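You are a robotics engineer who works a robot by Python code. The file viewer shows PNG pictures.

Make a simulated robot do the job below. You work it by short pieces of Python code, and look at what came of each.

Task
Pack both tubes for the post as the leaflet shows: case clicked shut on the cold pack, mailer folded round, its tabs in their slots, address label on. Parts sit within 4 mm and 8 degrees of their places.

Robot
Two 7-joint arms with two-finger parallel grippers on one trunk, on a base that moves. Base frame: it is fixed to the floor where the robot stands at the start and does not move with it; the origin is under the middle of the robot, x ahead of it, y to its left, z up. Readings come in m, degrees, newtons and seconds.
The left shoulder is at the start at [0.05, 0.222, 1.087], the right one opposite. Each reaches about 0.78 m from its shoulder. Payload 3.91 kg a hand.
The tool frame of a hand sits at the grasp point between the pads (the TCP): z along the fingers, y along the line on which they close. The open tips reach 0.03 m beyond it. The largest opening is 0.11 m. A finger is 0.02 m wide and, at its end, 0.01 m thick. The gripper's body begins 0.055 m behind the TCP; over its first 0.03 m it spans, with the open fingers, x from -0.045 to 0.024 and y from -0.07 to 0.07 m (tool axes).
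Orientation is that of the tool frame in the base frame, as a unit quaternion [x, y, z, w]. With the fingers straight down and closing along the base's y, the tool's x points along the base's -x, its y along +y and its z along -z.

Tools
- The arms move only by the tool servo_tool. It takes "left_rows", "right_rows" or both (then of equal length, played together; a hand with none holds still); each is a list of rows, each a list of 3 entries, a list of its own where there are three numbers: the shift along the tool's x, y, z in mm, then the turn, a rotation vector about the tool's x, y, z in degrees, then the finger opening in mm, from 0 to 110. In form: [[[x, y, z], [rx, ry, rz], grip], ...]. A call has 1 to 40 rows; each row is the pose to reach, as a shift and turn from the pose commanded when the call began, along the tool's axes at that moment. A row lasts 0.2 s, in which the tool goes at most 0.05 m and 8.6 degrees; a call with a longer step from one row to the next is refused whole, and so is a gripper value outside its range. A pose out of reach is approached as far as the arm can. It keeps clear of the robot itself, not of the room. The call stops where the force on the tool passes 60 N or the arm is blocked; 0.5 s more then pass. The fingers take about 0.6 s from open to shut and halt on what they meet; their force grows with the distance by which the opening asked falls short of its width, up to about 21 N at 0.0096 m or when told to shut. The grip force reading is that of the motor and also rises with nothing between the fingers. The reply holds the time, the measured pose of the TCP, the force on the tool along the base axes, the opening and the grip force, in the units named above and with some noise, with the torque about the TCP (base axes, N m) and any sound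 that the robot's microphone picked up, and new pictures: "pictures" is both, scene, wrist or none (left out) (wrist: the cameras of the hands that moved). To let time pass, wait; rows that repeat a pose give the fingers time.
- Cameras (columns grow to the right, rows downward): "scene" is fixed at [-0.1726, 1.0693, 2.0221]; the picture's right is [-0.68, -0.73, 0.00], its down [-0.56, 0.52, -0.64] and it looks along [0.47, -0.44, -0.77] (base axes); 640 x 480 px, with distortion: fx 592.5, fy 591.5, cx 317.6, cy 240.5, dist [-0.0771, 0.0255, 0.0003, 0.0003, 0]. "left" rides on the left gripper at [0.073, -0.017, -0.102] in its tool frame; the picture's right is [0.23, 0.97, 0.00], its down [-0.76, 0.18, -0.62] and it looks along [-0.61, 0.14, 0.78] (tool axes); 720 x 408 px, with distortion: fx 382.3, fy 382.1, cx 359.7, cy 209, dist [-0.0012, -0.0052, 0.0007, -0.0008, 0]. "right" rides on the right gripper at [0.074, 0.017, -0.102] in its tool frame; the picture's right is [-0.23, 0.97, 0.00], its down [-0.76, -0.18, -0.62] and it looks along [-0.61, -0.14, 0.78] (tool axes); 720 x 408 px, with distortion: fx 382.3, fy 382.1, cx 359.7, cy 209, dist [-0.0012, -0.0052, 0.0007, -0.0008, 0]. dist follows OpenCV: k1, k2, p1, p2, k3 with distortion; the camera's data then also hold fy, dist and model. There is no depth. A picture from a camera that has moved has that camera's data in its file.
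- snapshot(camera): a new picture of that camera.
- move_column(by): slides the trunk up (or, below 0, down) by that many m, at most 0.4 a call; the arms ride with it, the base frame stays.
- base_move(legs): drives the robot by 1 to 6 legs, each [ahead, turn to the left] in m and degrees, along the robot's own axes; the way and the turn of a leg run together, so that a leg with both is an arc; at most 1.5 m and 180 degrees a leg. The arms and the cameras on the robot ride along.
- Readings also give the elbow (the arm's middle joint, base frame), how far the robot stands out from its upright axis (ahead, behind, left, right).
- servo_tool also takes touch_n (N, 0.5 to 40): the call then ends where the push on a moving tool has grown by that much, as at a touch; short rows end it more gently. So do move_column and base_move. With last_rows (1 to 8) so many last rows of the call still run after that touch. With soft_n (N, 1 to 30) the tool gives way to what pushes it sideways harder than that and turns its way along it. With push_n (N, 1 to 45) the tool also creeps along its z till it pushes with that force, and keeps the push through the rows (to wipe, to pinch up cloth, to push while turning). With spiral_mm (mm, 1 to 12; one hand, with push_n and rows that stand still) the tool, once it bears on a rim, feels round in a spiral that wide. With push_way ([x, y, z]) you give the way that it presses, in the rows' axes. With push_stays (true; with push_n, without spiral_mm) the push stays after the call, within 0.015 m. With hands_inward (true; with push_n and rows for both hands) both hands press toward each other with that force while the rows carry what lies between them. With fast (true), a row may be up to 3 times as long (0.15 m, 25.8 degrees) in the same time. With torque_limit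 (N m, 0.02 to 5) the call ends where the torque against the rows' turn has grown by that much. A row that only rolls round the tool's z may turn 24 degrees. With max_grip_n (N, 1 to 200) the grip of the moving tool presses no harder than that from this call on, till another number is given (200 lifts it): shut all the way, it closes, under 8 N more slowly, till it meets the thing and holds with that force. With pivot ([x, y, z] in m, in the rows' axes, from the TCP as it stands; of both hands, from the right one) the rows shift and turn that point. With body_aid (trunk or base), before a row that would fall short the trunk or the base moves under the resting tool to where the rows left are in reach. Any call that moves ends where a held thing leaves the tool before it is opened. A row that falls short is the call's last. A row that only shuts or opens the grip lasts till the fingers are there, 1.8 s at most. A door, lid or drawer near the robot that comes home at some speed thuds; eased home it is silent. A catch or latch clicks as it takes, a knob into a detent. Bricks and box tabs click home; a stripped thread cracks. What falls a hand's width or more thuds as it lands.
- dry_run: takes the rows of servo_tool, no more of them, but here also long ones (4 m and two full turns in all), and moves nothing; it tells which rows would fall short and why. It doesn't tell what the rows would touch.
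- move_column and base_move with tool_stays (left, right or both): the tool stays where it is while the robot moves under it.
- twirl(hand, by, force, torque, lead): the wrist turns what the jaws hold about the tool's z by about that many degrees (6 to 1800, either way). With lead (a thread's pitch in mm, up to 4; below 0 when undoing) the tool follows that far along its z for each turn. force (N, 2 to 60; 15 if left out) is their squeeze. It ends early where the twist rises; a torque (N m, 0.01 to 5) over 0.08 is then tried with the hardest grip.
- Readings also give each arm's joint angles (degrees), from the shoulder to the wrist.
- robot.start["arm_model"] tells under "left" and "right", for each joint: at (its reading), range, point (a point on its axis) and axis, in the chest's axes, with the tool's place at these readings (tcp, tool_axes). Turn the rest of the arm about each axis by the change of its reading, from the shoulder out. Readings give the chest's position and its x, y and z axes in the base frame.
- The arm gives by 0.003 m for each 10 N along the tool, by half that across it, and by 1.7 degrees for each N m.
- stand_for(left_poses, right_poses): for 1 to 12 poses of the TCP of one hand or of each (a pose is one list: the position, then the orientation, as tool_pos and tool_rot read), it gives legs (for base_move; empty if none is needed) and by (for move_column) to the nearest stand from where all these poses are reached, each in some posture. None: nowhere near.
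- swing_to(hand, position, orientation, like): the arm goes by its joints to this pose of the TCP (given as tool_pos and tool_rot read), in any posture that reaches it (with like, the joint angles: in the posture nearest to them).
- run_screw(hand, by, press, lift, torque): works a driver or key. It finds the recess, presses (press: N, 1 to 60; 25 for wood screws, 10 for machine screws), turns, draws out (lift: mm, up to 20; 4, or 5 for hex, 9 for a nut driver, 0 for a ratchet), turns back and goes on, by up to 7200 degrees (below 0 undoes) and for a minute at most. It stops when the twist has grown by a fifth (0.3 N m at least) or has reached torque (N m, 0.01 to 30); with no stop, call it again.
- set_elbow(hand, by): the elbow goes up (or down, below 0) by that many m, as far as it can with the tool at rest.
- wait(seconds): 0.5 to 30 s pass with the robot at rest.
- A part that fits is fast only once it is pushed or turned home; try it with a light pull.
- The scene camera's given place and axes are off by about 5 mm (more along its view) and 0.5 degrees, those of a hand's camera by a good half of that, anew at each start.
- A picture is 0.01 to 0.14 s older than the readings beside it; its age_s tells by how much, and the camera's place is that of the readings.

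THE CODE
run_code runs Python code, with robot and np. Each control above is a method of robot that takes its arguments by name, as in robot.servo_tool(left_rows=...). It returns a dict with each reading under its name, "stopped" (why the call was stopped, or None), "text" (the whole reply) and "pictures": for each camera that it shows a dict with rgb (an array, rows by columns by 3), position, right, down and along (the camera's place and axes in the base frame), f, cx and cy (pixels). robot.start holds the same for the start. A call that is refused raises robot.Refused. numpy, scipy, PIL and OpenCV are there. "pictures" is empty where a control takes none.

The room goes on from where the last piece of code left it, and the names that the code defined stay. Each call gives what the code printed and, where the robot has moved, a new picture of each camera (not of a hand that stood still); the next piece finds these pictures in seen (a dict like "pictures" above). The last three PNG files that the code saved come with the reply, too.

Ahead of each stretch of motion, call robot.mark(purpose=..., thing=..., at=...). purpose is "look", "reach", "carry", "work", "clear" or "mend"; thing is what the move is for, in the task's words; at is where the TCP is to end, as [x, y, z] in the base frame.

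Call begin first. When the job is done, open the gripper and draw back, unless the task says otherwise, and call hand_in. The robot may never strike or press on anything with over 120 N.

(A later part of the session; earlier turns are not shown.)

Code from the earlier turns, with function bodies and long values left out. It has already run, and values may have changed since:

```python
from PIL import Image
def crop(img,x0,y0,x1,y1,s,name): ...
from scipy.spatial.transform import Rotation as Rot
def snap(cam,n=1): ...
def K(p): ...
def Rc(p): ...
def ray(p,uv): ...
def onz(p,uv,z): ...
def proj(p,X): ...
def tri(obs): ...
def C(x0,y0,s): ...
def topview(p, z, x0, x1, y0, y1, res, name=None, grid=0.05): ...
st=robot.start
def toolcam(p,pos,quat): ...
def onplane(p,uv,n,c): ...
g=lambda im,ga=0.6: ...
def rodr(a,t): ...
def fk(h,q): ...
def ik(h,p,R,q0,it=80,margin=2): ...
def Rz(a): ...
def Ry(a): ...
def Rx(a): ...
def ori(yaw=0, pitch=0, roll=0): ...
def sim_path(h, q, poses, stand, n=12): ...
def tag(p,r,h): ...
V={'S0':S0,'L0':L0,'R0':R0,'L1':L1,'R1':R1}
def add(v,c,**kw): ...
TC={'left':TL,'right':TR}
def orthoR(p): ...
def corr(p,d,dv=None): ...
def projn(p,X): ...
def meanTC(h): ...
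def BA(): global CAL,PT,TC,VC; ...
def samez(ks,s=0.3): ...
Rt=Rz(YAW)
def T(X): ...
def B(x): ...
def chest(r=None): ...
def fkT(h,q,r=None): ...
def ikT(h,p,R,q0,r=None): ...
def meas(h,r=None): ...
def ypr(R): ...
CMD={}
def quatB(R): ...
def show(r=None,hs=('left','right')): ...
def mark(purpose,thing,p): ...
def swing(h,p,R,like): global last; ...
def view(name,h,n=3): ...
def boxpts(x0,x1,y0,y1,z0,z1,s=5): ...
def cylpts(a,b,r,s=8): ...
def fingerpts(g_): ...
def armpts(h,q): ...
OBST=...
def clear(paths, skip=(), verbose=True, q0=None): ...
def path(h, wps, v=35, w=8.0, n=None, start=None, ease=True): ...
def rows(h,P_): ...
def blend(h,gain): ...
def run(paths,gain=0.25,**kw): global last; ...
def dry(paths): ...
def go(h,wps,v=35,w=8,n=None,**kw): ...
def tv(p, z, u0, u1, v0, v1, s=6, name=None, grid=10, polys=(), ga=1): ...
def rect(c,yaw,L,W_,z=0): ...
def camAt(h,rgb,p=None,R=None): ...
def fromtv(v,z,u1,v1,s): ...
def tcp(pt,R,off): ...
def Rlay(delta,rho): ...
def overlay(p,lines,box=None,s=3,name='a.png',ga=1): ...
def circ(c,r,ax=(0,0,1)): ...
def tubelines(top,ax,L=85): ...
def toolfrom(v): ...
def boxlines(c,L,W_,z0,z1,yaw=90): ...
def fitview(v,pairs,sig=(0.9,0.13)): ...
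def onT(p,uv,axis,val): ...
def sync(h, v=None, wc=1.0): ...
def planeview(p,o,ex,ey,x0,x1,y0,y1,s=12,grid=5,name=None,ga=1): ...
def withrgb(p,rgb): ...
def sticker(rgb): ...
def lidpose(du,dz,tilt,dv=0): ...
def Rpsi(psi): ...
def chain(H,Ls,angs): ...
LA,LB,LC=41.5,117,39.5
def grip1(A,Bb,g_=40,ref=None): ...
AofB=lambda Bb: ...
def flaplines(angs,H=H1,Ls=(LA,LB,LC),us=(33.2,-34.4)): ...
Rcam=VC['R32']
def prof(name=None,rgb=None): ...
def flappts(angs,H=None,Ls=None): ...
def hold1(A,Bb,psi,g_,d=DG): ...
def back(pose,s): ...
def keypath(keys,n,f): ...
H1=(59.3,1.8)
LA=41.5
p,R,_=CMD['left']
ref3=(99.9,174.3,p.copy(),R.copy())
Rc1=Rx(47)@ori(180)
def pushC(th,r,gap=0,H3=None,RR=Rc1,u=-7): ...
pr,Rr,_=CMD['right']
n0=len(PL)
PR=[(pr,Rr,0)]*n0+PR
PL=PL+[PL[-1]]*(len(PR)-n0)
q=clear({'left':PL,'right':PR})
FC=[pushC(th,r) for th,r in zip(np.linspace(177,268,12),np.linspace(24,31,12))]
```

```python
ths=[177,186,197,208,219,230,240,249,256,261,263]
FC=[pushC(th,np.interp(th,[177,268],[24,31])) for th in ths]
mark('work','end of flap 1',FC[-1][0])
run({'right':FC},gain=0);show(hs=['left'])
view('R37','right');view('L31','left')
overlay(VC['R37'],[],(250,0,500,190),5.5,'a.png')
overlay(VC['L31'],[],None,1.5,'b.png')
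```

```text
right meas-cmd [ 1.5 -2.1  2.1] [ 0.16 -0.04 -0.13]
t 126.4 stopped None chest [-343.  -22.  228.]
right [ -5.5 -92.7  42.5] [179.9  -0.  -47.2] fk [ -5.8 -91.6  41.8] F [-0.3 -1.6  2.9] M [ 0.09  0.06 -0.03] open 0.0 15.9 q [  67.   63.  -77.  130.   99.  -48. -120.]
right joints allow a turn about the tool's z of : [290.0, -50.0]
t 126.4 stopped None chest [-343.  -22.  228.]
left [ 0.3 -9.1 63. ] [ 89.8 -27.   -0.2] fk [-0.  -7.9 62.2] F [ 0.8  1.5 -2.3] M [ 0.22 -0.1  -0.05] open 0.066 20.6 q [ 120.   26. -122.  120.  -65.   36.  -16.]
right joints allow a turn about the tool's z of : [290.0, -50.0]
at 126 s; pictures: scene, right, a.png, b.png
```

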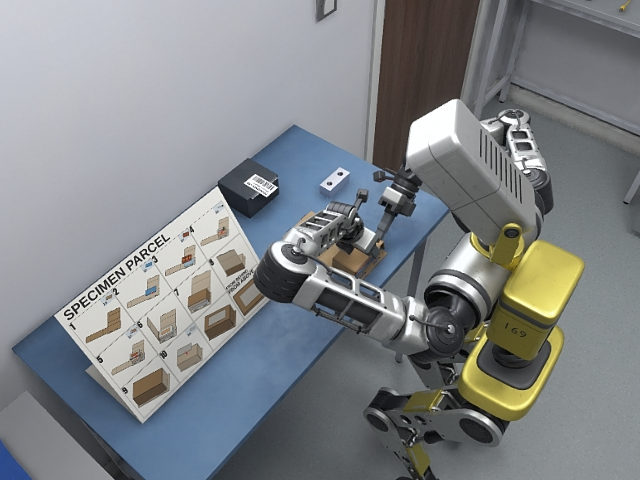

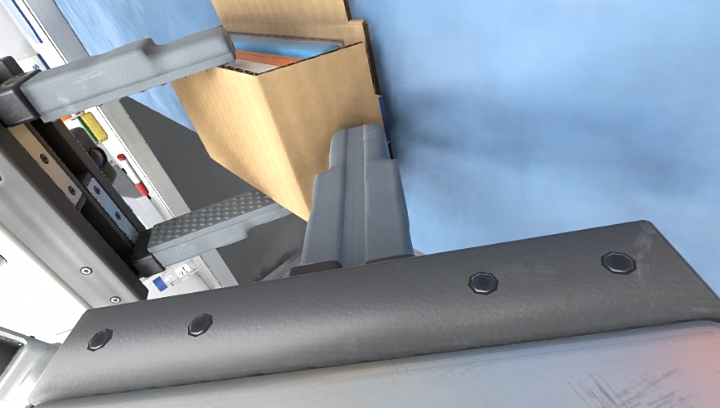

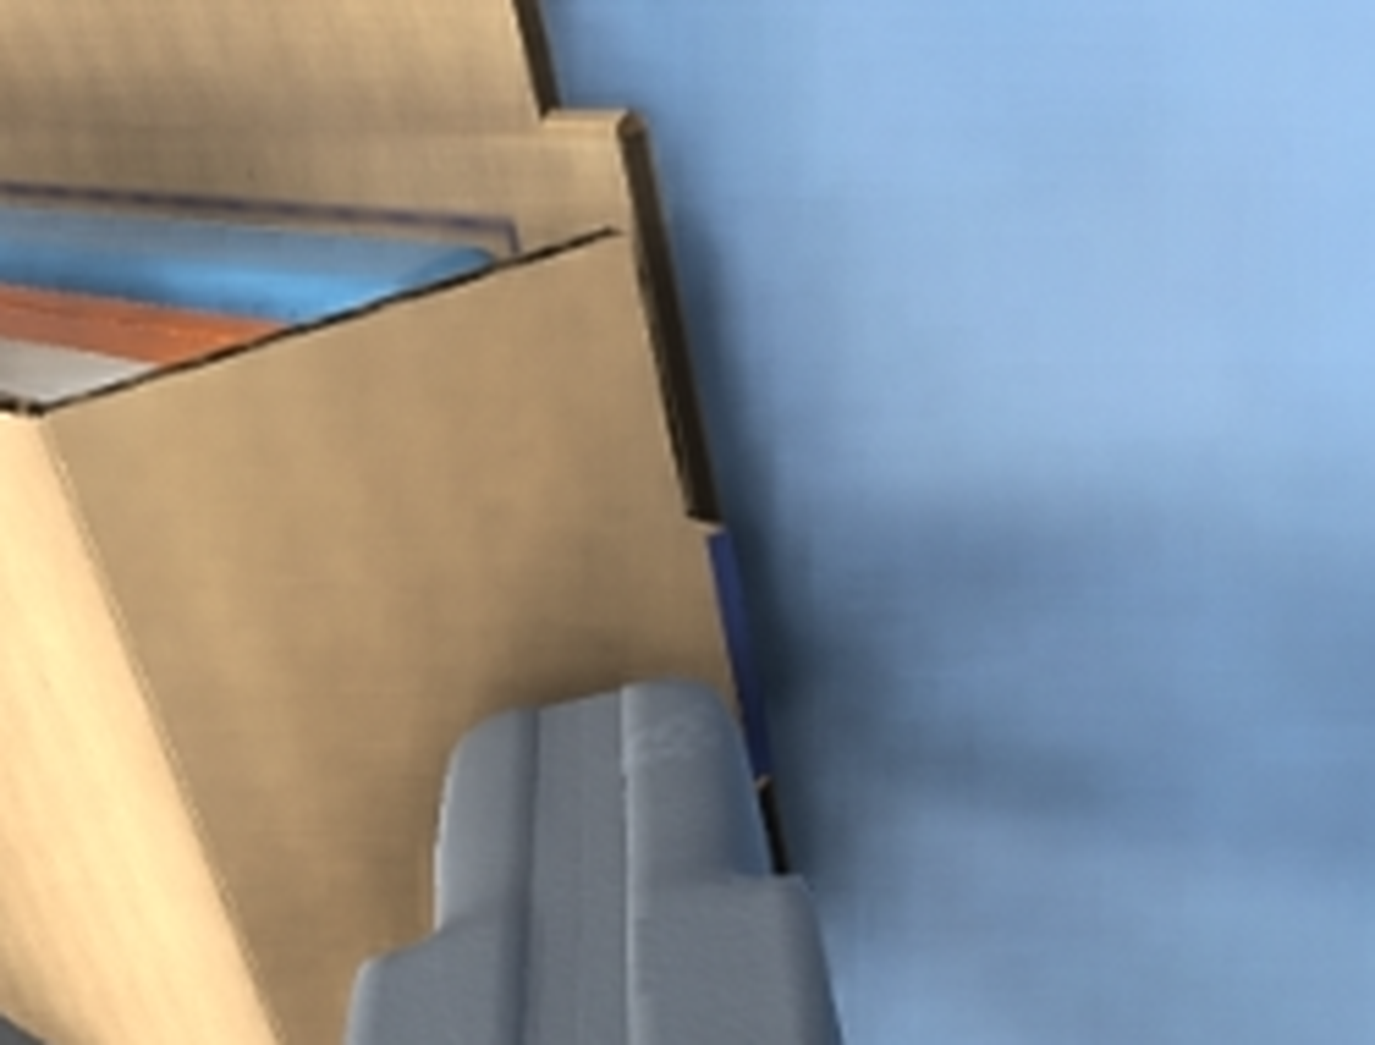

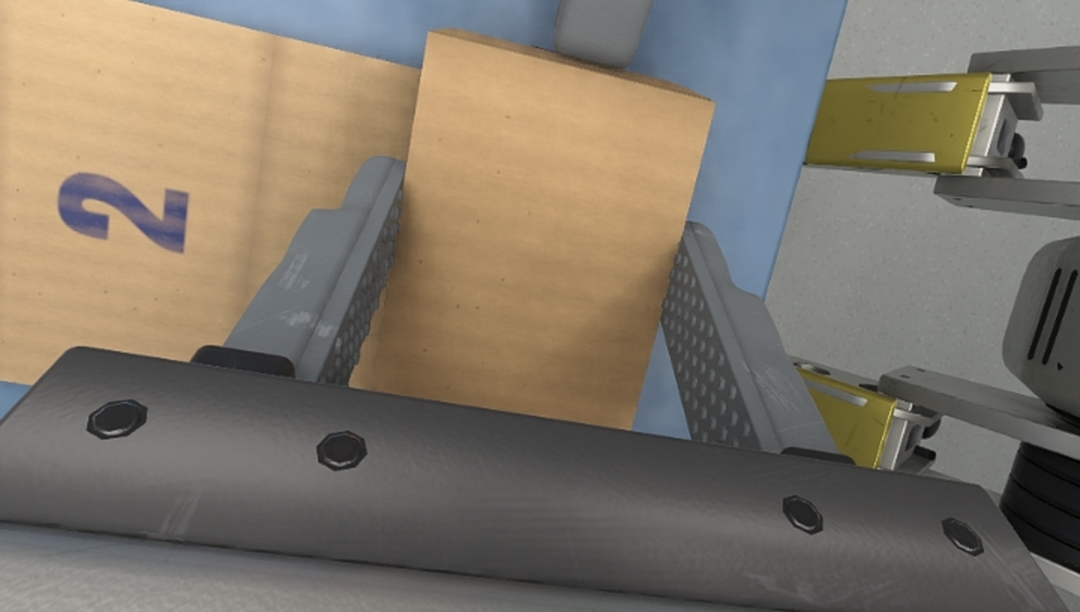

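```python
c10=C(250,0,5.5);p=VC['R37']
print('f2R0',onT(p,c10(542,122),2,3.3),T(PT['f2R0']))
print('baseFR',onT(p,c10(616,125),2,3.3),T(PT['baseFR']))
print('rectFR',onT(p,c10(512,221),2,3.4),T(PT['rectFR']))
du=onT(p,c10(512,221),2,3.4)[0]-T(PT['rectFR'])[0];uc=-0.6+du
print('H3 outer',onT(p,c10(42,414),0,uc+33.7))
print('C corner',onT(p,c10(622,234),0,uc+31.6))
print('tab root',onT(p,c10(688,517),0,uc+12),'tab tip',onT(p,c10(724,532),0,uc+10),onT(p,c10(771,773),0,uc-10))
print(toolfrom('R37')[0],CMD['right'][0])
```

```text
f2R0 [ 37.341 -56.827   3.3  ] [ 36.896 -58.291   3.284]
baseFR [ 37.224 -64.522   3.3  ] [ 36.335 -65.718   3.442]
rectFR [ 30.434 -50.856   3.4  ] [ 29.345 -52.473   3.528]
H3 outer [ 34.189 -55.924  46.159]
C corner [ 32.089 -68.809   8.369]
tab root [ 12.489 -69.668   8.692] tab tip [ 10.489 -70.627   6.497] [ -9.511 -70.457   6.621]
[ -4.626 -92.078  42.2  ] [ -7.    -90.534  40.395]
at 126 s; pictures: none, as the robot has not moved
```

```python
c11=C(0,0,1.5)
X,e=tri([(VC['R37'],c10(42,414)),(VC['L31'],c11(428,31))]);print(T(X),e)
for z in(46,48,50):
    a_,b_=onT(VC['L31'],c11(428,31),2,z),onT(VC['L31'],c11(714,101),2,z);print(a_,b_,np.linalg.norm(a_-b_))
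print(toolfrom('L31')[0],CMD['left'][0])
a1=tv(VC['L31'],3.3,-50,130,-90,10,7);a2=tv(VC['L29'],3.3,-50,130,-90,10,7);Image.fromarray(np.hstack([a1,a2])).save('a.png')
```

```text
[ 34.28  -58.681  47.257] [0.7, 0.7]
[ 33.785 -59.164  46.   ] [-34.352 -59.107  46.   ] 68.1378741964518
[ 33.53  -58.709  48.   ] [-33.631 -58.652  48.   ] 67.16080160850963
[ 33.275 -58.253  50.   ] [-32.909 -58.198  50.   ] 66.18372902056747
[-0.127 -8.251 62.187] [-1.2   -8.834 63.972]
at 126 s; pictures: a.png
```

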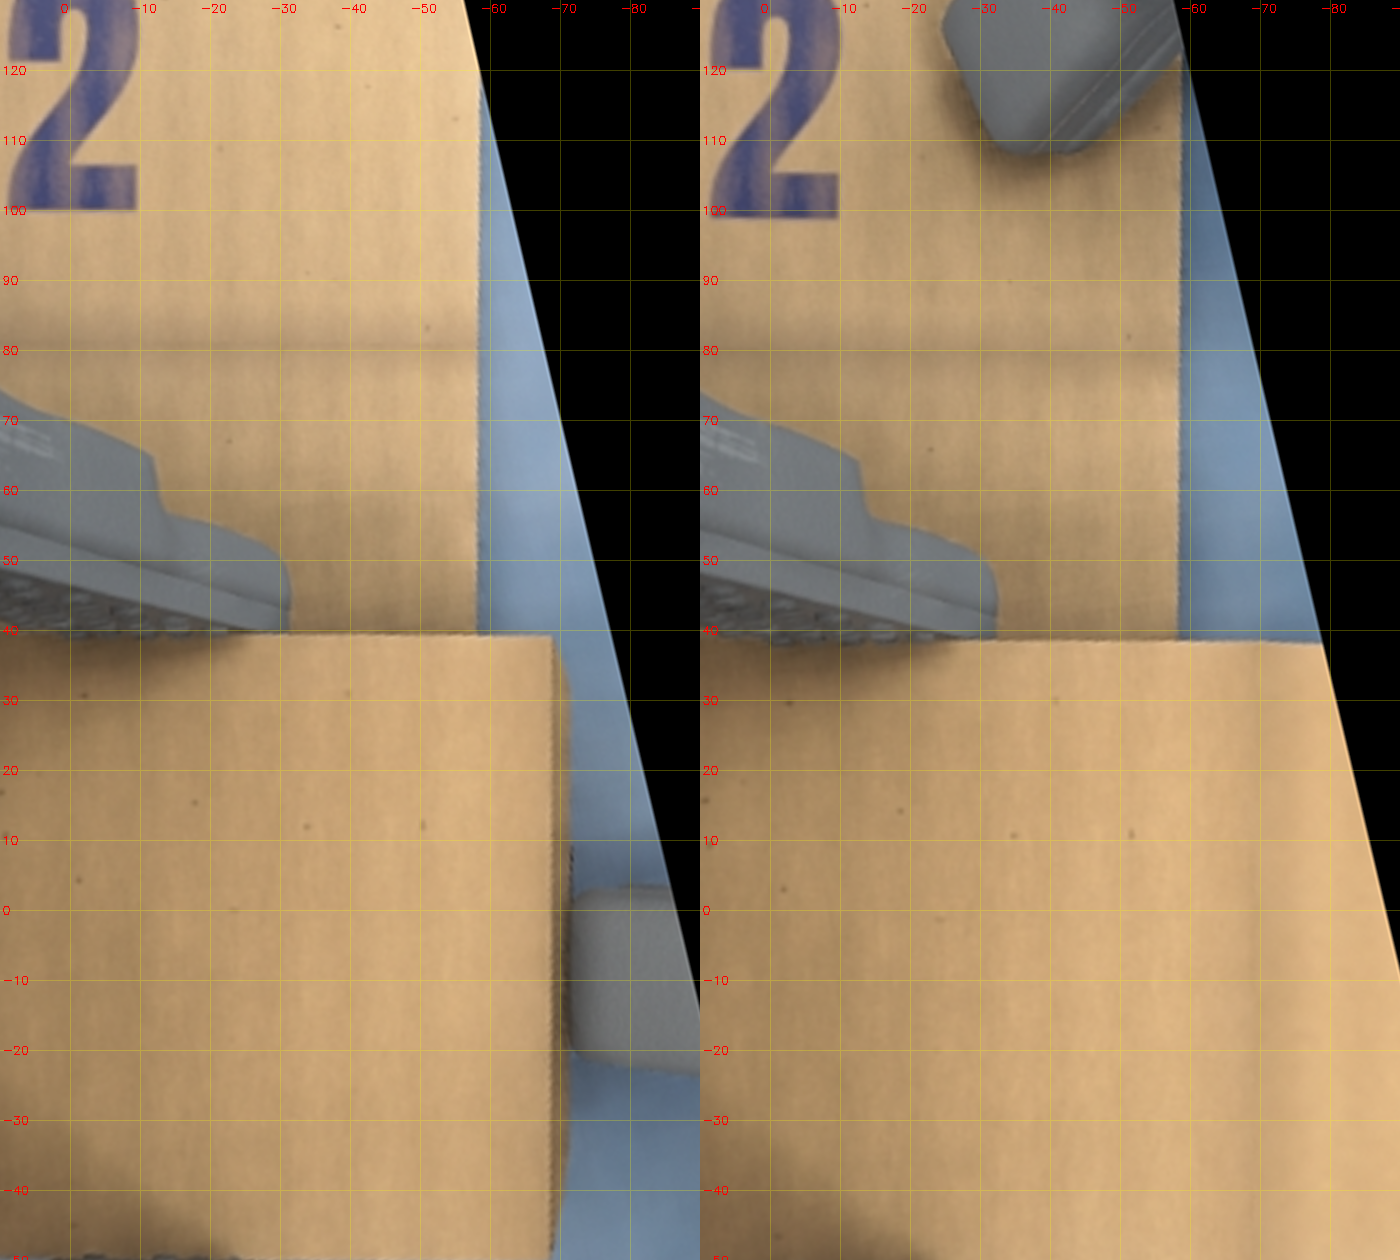

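```python
pr,Rr,_=CMD['right']
PR=[(pr+[0,dv,dz],Rr,0) for dv,dz in((0.3,1.5),(1.5,2.2),(3.3,2.2),(5,2.0),(5.8,2.0))]
PL=[grip1(90.5,Bb,55,ref3) for Bb in(176.6,176.3,176.3,176.3,176.3)]
run({'left':PL,'right':PR},gain=0)
view('R38','right');view('L32','left')
overlay(VC['R38'],[],(250,0,500,190),5.5,'a.png')
```

```text
left meas-cmd [ 0.5  0.5 -0.7] [-0.32 -0.18 -0.01]
right meas-cmd [ 0.6 -1.4  1.2] [-0.18  0.2  -0.04]
t 127.7 stopped None chest [-343.  -22.  228.]
left [-0.7 -8.5 64.1] [ 89.9 -28.3  -0.2] fk [-0.5 -7.6 63.9] F [ 0.1  1.6 -0.3] M [-0.03 -0.06  0.03] open 0.066 19.8 q [ 120.   27. -122.  121.  -65.   36.  -16.]
right [ -6.4 -86.2  43.6] [180.    0.2 -46.8] fk [ -6.4 -86.2  43.6] F [-0.2 -2.5 -1.8] M [-0.07  0.01  0.01] open 0.0 16.7 q [  67.   62.  -77.  130.   98.  -48. -118.]
left joints allow a turn about the tool's z of : [160.0, -240.0]
right joints allow a turn about the tool's z of : [290.0, -50.0]
at 128 s; pictures: scene, right, a.png
```

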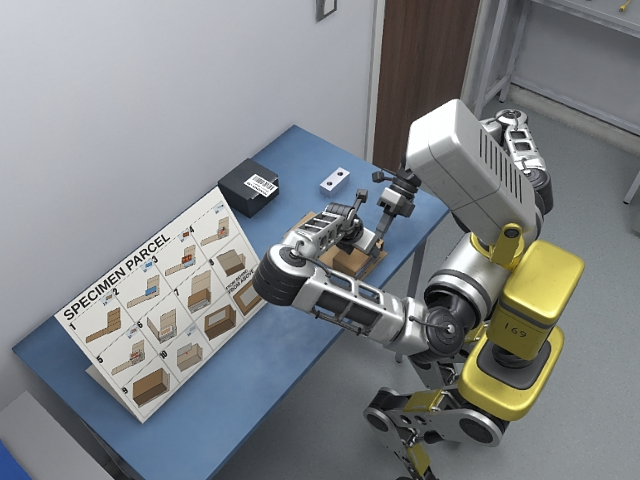

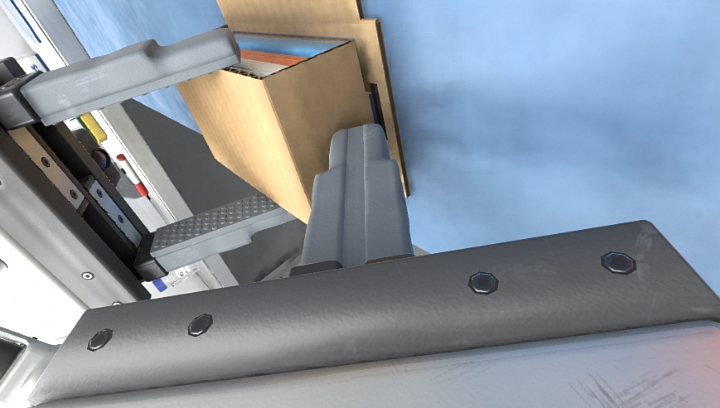

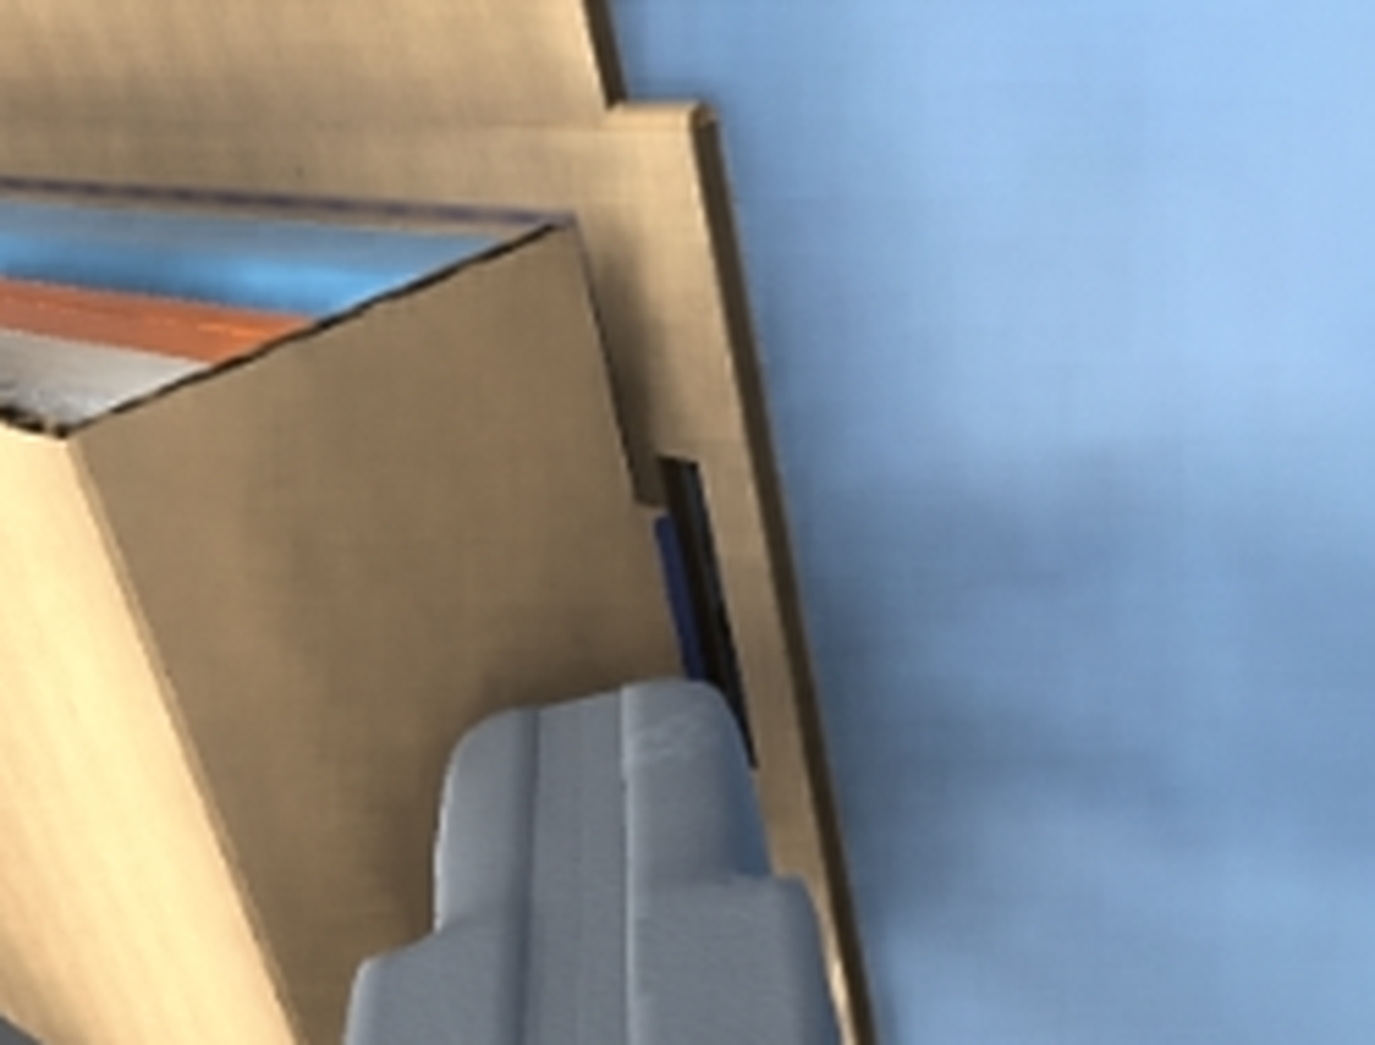

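```python
p=VC['R38']
s_in=onT(p,c10(659,456),2,3.3);s_out=onT(p,c10(698,461),2,3.3);print('slot',s_in,s_out,onT(p,c10(758,769),2,3.3))
uc=s_out[0]-13
print('tab root',onT(p,c10(634,503),0,uc+12),'tab tip',onT(p,c10(671,515),0,uc+10),'C corner',onT(p,c10(562,226),0,uc+31.6),'H3',onT(p,c10(63,438),0,uc+33.7))
a1=tv(VC['L32'],3.3,-50,70,-90,-20,9);a2=tv(VC['L32'],50,-50,70,-90,-20,9);Image.fromarray(np.hstack([a1,a2])).save('a.png')
```

```text
slot [ 12.713 -55.938   3.3  ] [ 12.835 -60.191   3.3  ] [-13.503 -59.577   3.3  ]
tab root [ 11.835 -58.639   8.844] tab tip [  9.835 -59.379   6.271] C corner [ 31.435 -57.182   8.288] H3 [ 33.535 -56.604  48.548]
at 128 s; pictures: a.png
```

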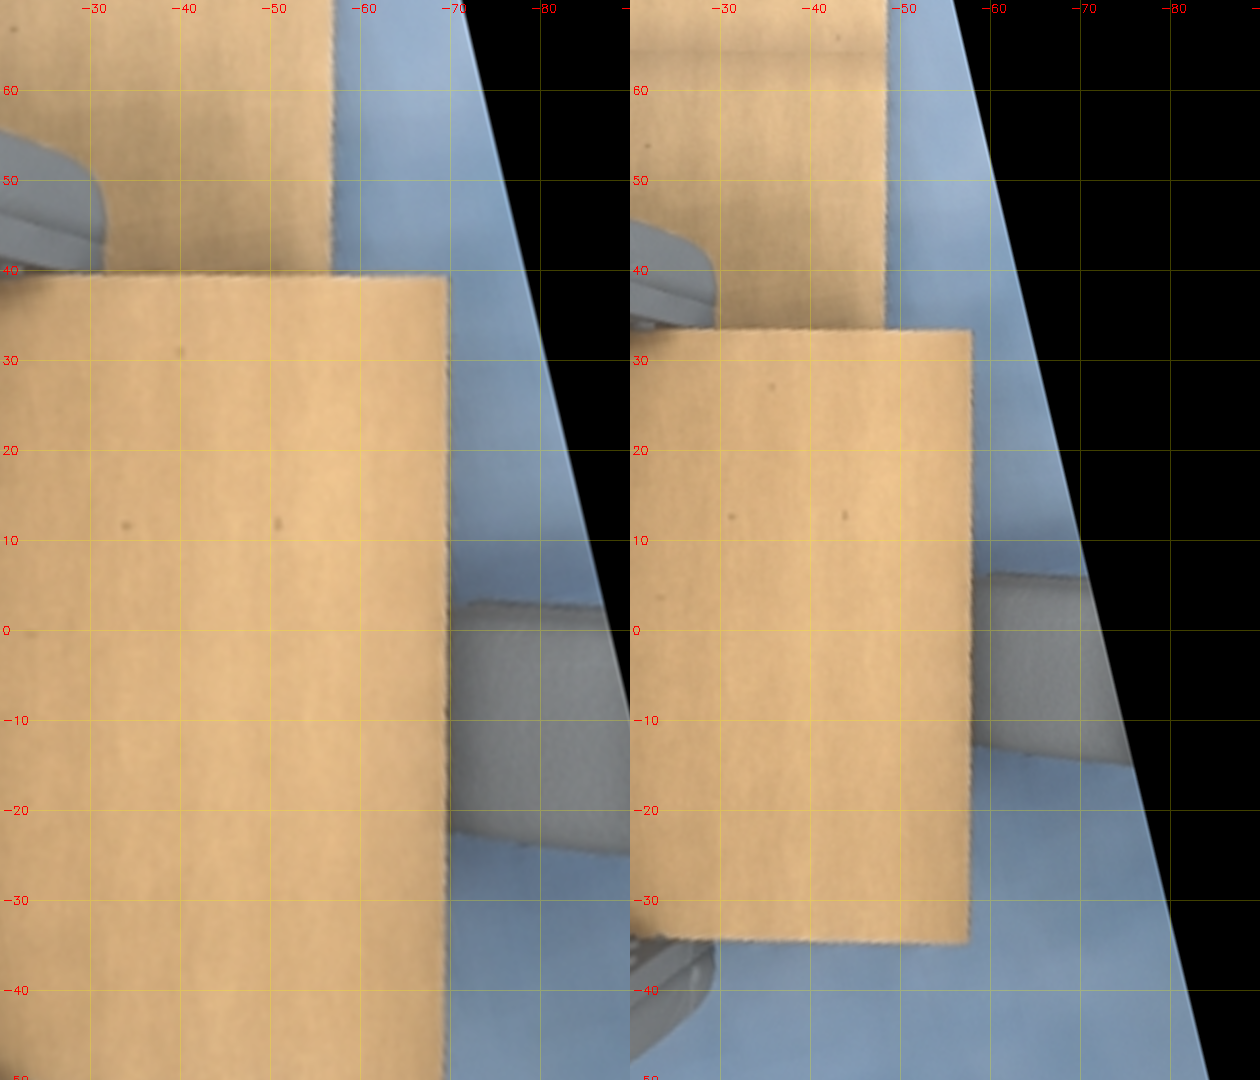

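```python
pr,Rr,_=CMD['right']
PR=[(pr+[0,0,dz],Rr,0) for dz in(-1.2,-2.8,-4.4,-5.6,-6.2)]
PL=[grip1(90.5,Bb,55,ref3) for Bb in(177,178,179,179.7,180)]
mark('work','tab of flap 1',PL[-1][0])
run({'left':PL,'right':PR},gain=0)
view('R39','right');view('L33','left')
overlay(VC['R39'],[],(250,0,500,190),5.5,'a.png')
```

```text
left meas-cmd [-0.3 -0.8  1.3] [-0.96 -0.39 -0.35]
right meas-cmd [ 0.  -1.8  1.1] [0.07 0.13 0.07]
t 129.0 stopped None chest [-344.  -22.  228.]
left [ -1.5 -11.   61.7] [ 89.5 -25.3  -0.4] fk [ -0.4 -10.4  62. ] F [-0.7 -0.1  5.7] M [-0.26 -0.03  0.05] open 0.066 20.3 q [ 121.   25. -122.  120.  -65.   37.  -15.]
right [ -7.  -86.5  37.3] [-179.9    0.1  -47.1] fk [ -6.1 -85.8  37.6] F [-0.8 -0.3  0.5] M [-0.02  0.    0.02] open 0.0 17.5 q [  66.   62.  -77.  130.   97.  -48. -119.]
left joints allow a turn about the tool's z of : [160.0, -240.0]
right joints allow a turn about the tool's z of : [290.0, -50.0]
at 129 s; pictures: scene, right, left, a.png
```

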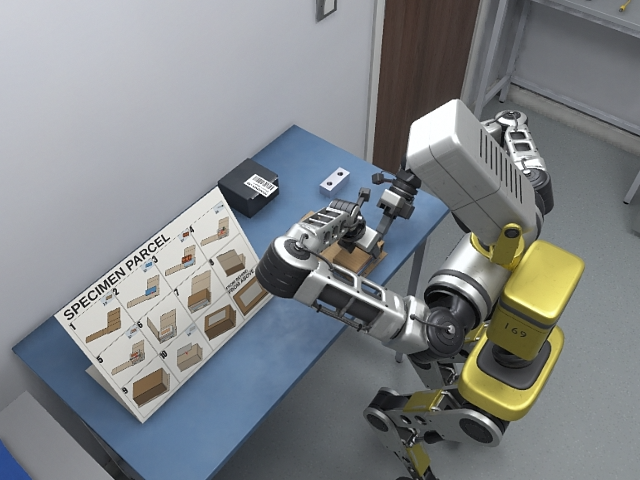

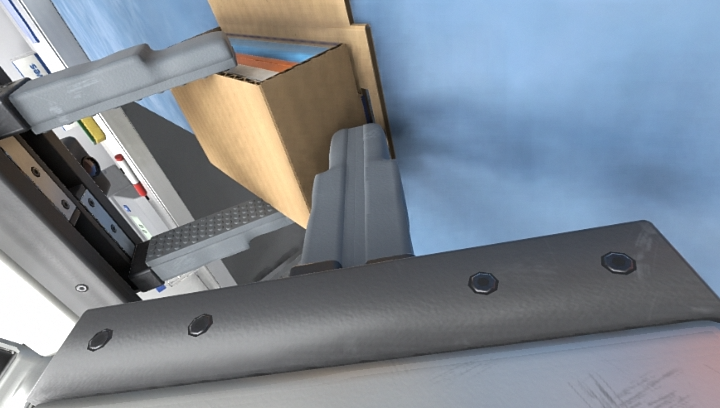

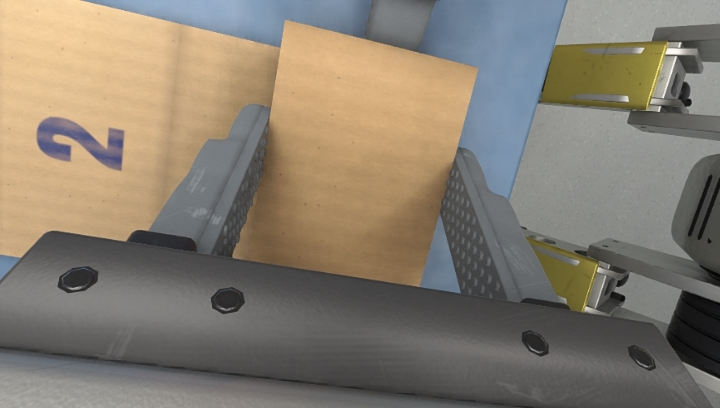

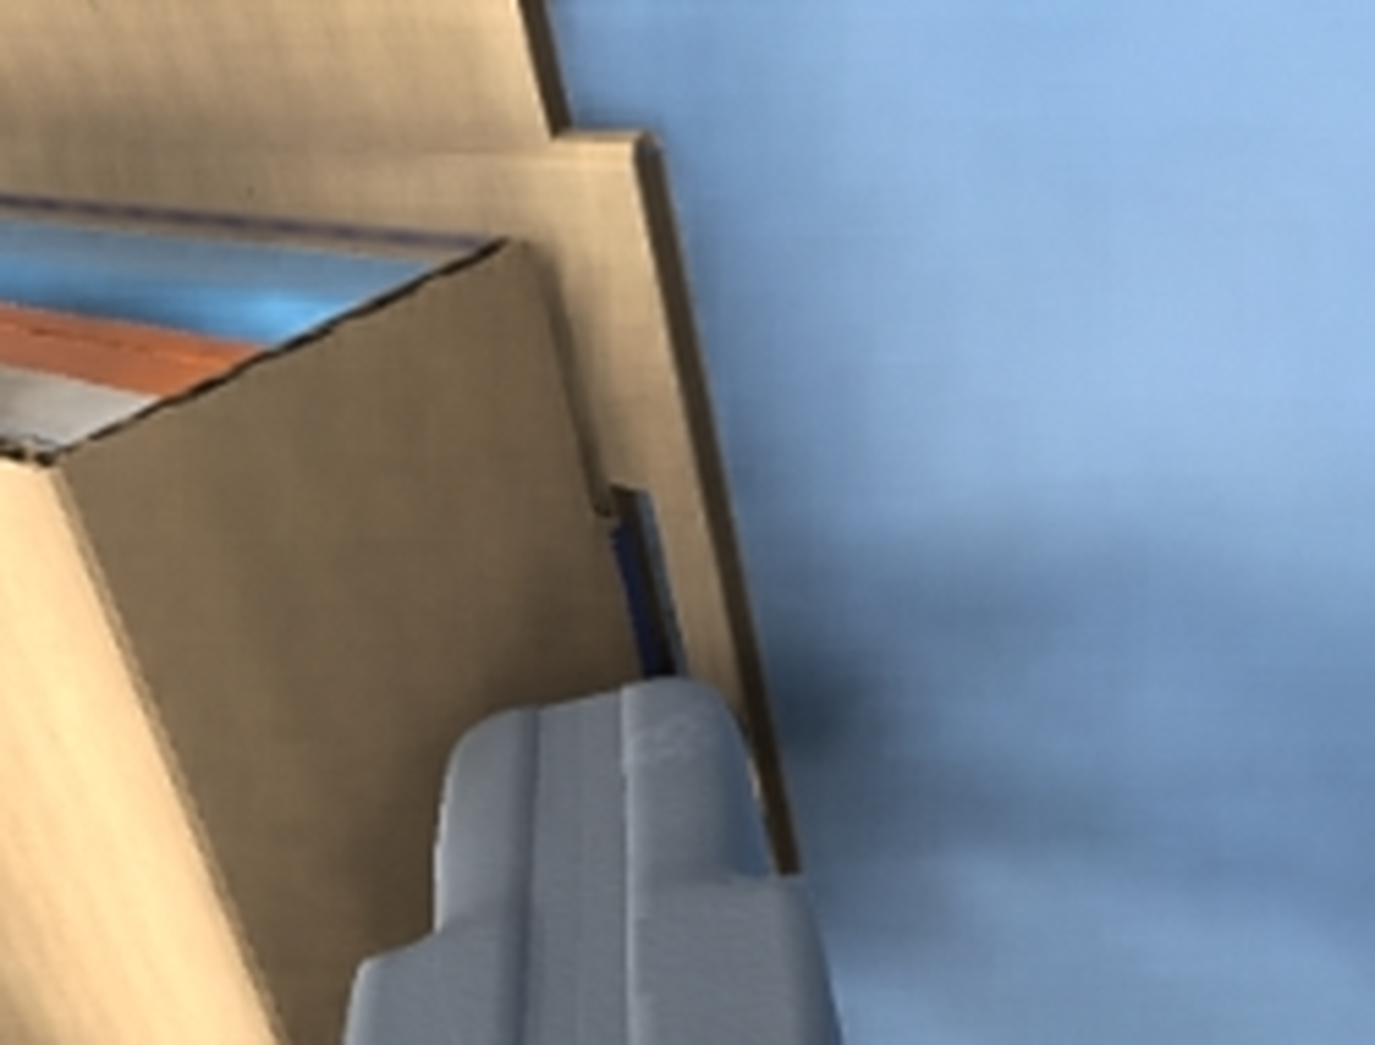

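```python
p=VC['R39']
s_in=onT(p,c10(610,484),2,3.3);s_out=onT(p,c10(649,490),2,3.3);print('slot',s_in,s_out)
uc=s_out[0]-13
print('tab root',onT(p,c10(595,513),0,uc+12),'tab tip',onT(p,c10(625,524),0,uc+10),onT(p,c10(625,524),2,3.3),'C corner',onT(p,c10(514,239),0,uc+31.6),'H3',onT(p,c10(47,462),0,uc+33.7))
overlay(withrgb(p,snap('right',8)['rgb']),[],(335,70,395,135),16,'a.png',.6)
a1=tv(VC['L33'],3.3,-50,70,-90,-20,9);a2=tv(VC['L33'],47.5,-50,70,-90,-20,9);Image.fromarray(np.hstack([a1,a2])).save('b.png')
```

```text
slot [ 11.968 -55.089   3.3  ] [ 12.083 -59.418   3.3  ]
tab root [ 11.083 -56.12    6.096] tab tip [  9.083 -56.117   3.592] [  8.896 -55.746   3.3  ] C corner [ 30.683 -54.176   5.816] H3 [ 32.783 -58.843  46.437]
at 129 s; pictures: a.png, b.png
```

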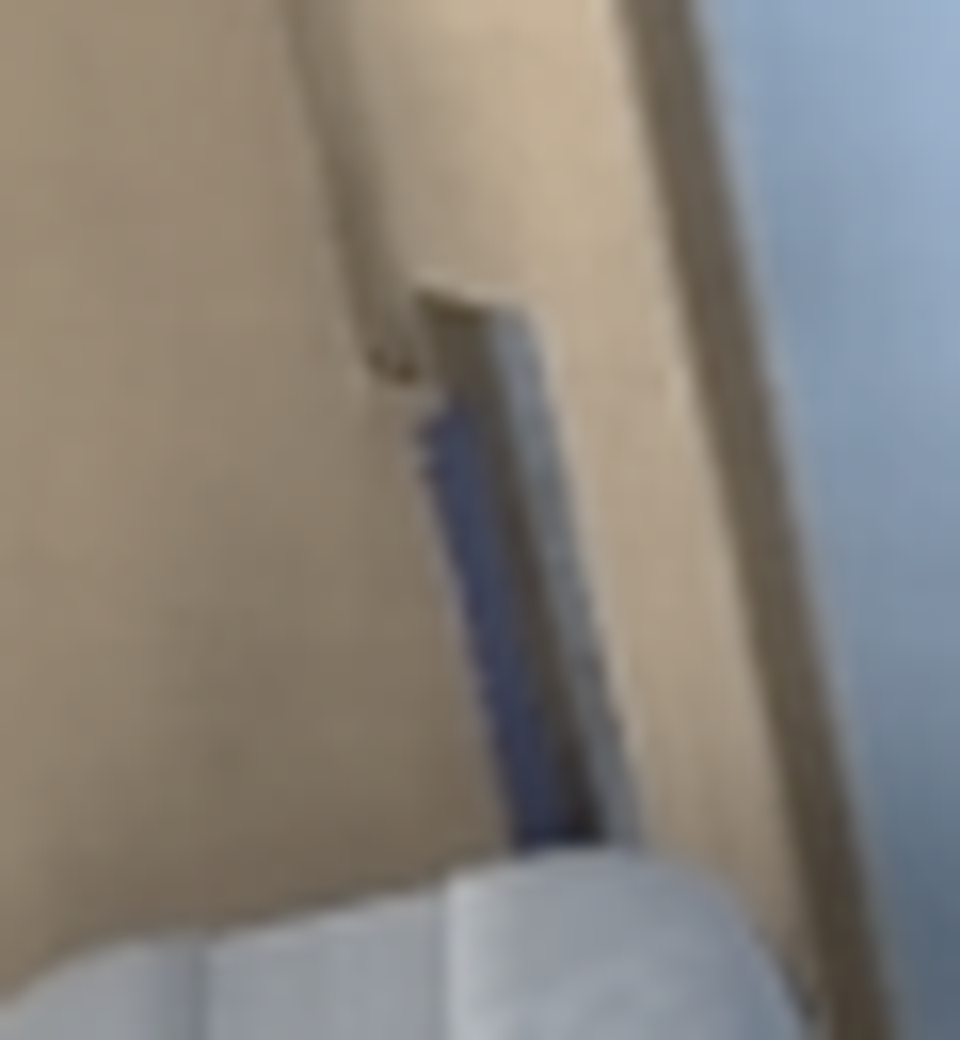

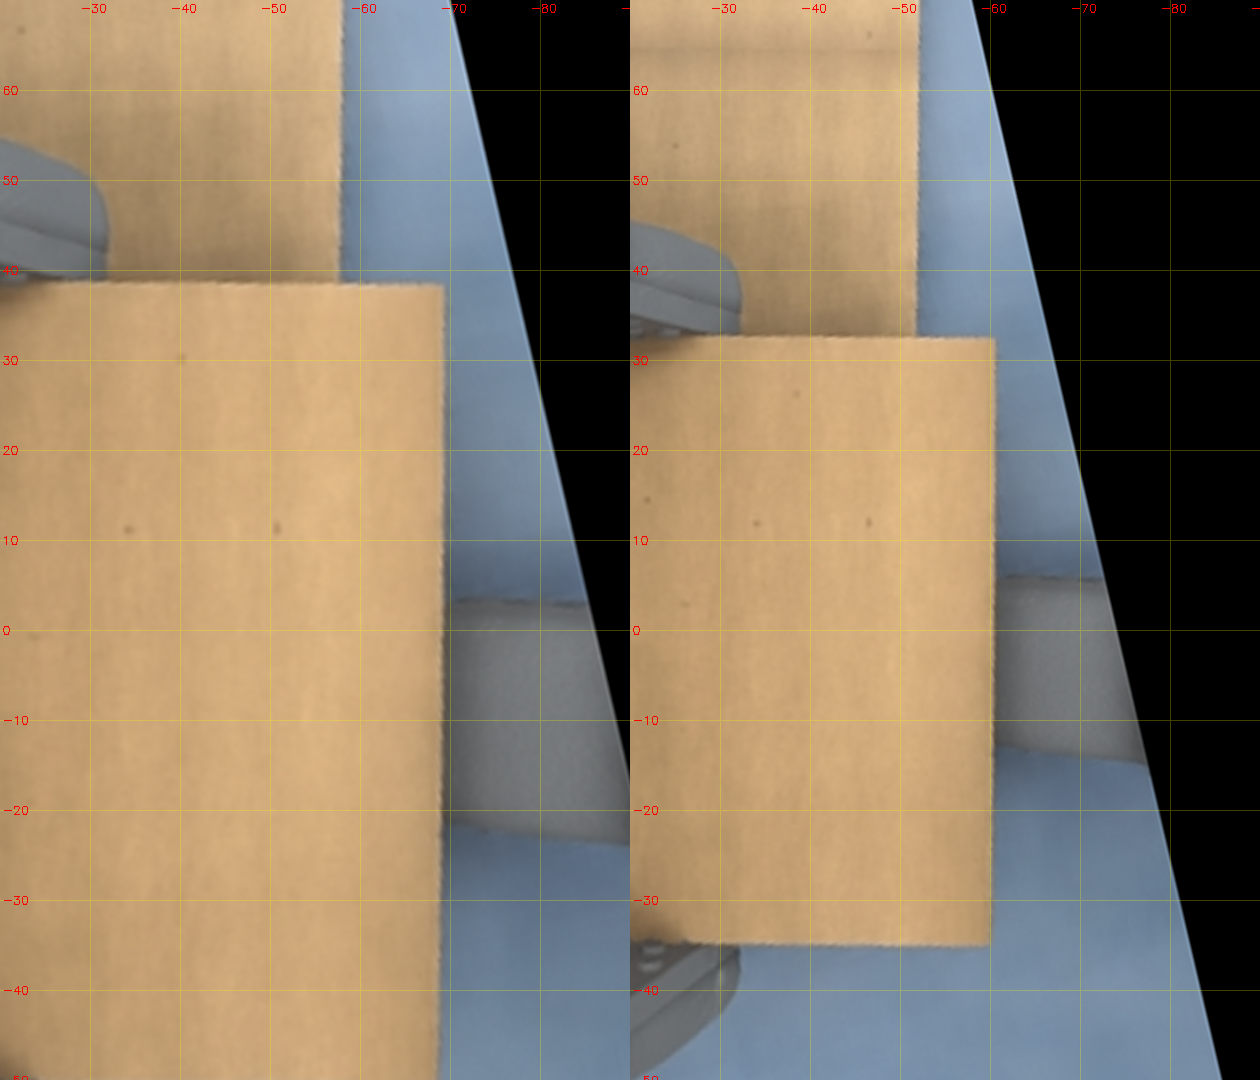

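```python
pr,Rr,_=CMD['right']
PR=[(pr+[0,dv,dz],Rr,0) for dv,dz in((-0.3,0),(-1.0,0),(-1.6,-0.3),(-2.0,-0.8),(-2.0,-1.5),(-2.0,-2.2),(-2.0,-2.5))]
PL=[grip1(A,Bb,55,ref3) for A,Bb in((90.2,179.4),(89.8,178.9),(89.6,178.9),(89.6,179.2),(89.5,179.8),(89.3,180.4),(89.3,180.7))]
run({'left':PL,'right':PR},gain=0)
view('R40','right');view('L34','left')
overlay(VC['R40'],[],(250,0,500,190),5.5,'a.png',.8)
```

```text
left meas-cmd [0.6 0.2 0.6] [-0.4  -0.33 -0.06]
right meas-cmd [ 0.2 -0.3  1.2] [0.02 0.09 0.16]
t 130.6 stopped None chest [-343.  -22.  228.]
left [-0.6 -9.3 60.1] [ 89.8 -24.   -0.4] fk [ 0.3 -9.2 60.2] F [-0.1 -0.7  4.9] M [ 0.08 -0.24 -0.03] open 0.066 20.0 q [ 121.   24. -122.  119.  -65.   38.  -14.]
right [ -6.8 -87.   34.9] [-179.8    0.1  -47. ] fk [ -6.4 -87.6  35.2] F [ 0.3 -0.3 -0.2] M [-0.01  0.01 -0.02] open 0.0 16.9 q [  66.   62.  -78.  130.   97.  -47. -119.]
left joints allow a turn about the tool's z of : [160.0, -240.0]
right joints allow a turn about the tool's z of : [290.0, -50.0]
heard : click
at 131 s; pictures: scene, a.png
```

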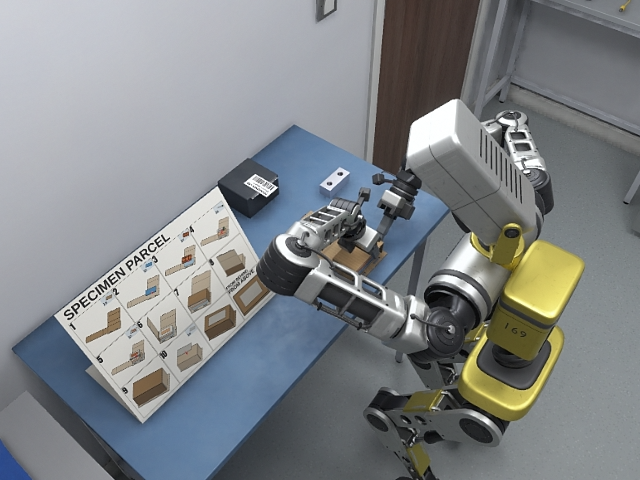

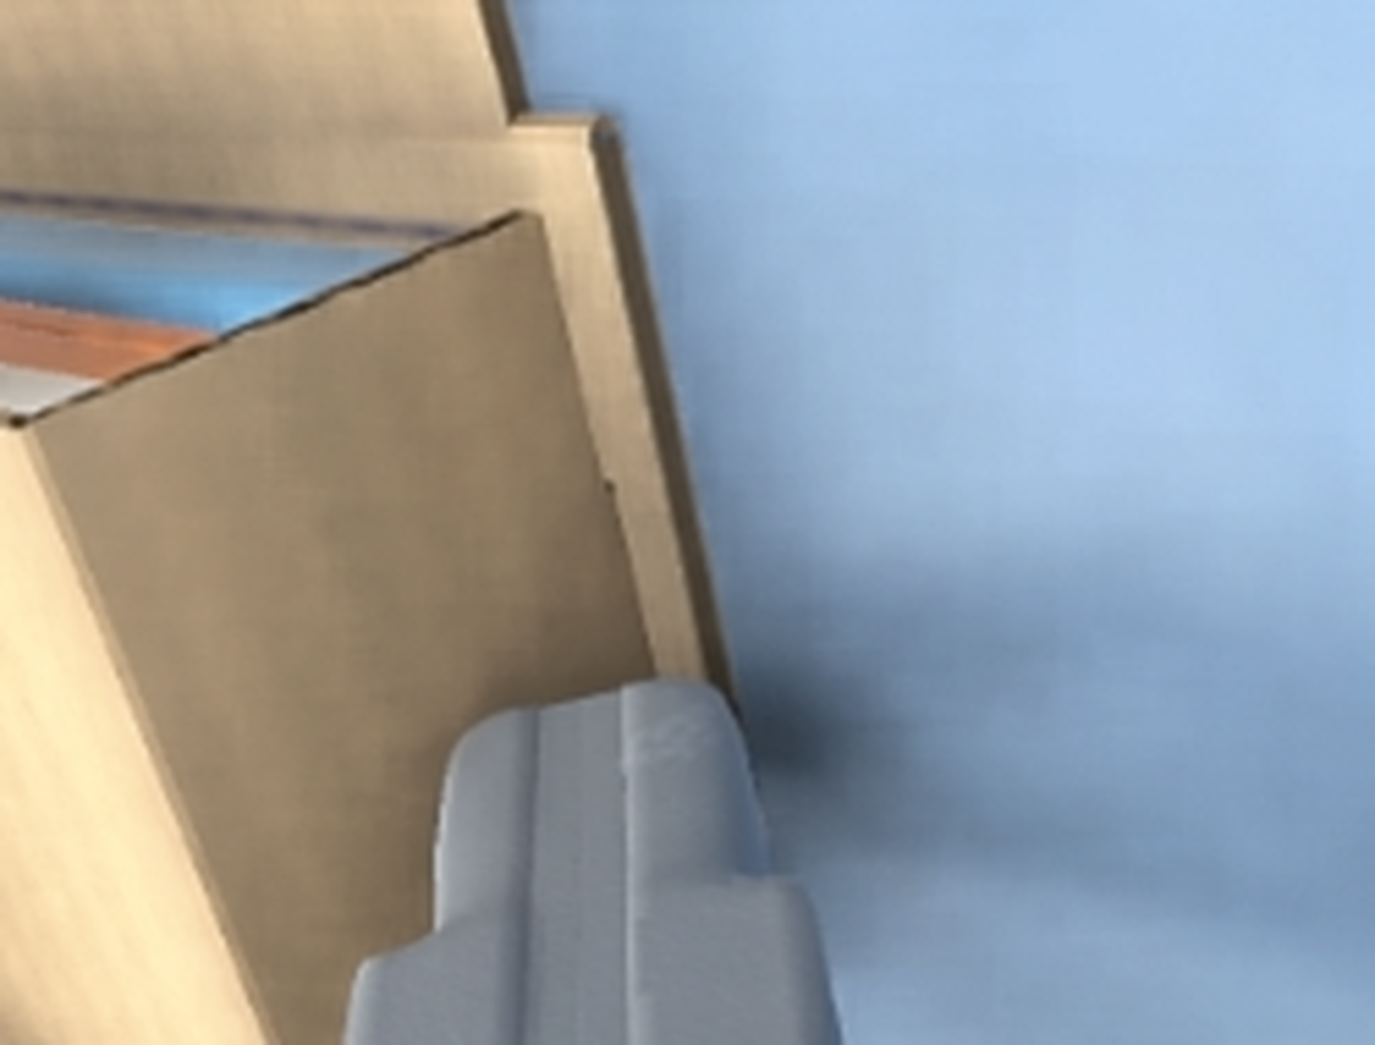

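```python
TCc={h:corr(TC[h],CAL[h]) for h in TC}
for uv in((48,231),(0,281),(650,322),(716,400),(0,352),(400,395)):print(uv,(onplane(TCc['left'],uv,[1,0,0],0.024)*1000).round(1))
pl_,Rl_=meas('left')
def wire(p,R,x0,x1,y0,y1,z0,z1):
    L=[[(x0,y0,z),(x1,y0,z),(x1,y1,z),(x0,y1,z),(x0,y0,z)] for z in(z0,z1)]+[[(x,y,z0),(x,y,z1)] for x in(x0,x1) for y in(y0,y1)]
    return [np.array(l,float)@R.T+p for l in L]
pl_,Rl_=toolfrom('L30')
overlay(VC['R36'],wire(pl_,Rl_,-24,24,-56,56,-105,-58),(0,0,330,300),3.5,'a.png',.7)
pl_,Rl_=toolfrom('L26')
overlay(withrgb(Rcam,V['R35']['rgb']),wire(pl_,Rl_,-24,24,-56,56,-105,-58)+wire(pl_,Rl_,-45,-24,-30,30,-85,-55),(0,0,200,300),4,'b.png',.6)
overlay(VC['S0'],wire(T(st['right_tool_pos']),Rt.T@Rot.from_quat(st['right_tool_rot']).as_matrix(),-24,24,-56,56,-105,-58)+wire(T(st['right_tool_pos']),Rt.T@Rot.from_quat(st['right_tool_rot']).as_matrix(),-45,-24,-30,30,-85,-55)+wire(T(st['right_tool_pos']),Rt.T@Rot.from_quat(st['right_tool_rot']).as_matrix(),62,100,0,38,-130,-92),(465,20,565,140),9,'c.png',.8)
```

```text
(48, 231) [ 24.  -54.2 -57.5]
(0, 281) [ 24.  -54.2 -67.5]
(650, 322) [ 24.   53.1 -56.8]
(716, 400) [ 24.   55.9 -71.6]
(0, 352) [ 24.  -47.9 -77. ]
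(400, 395) [ 24.    0.6 -76.6]
at 131 s; pictures: a.png, b.png, c.png
```

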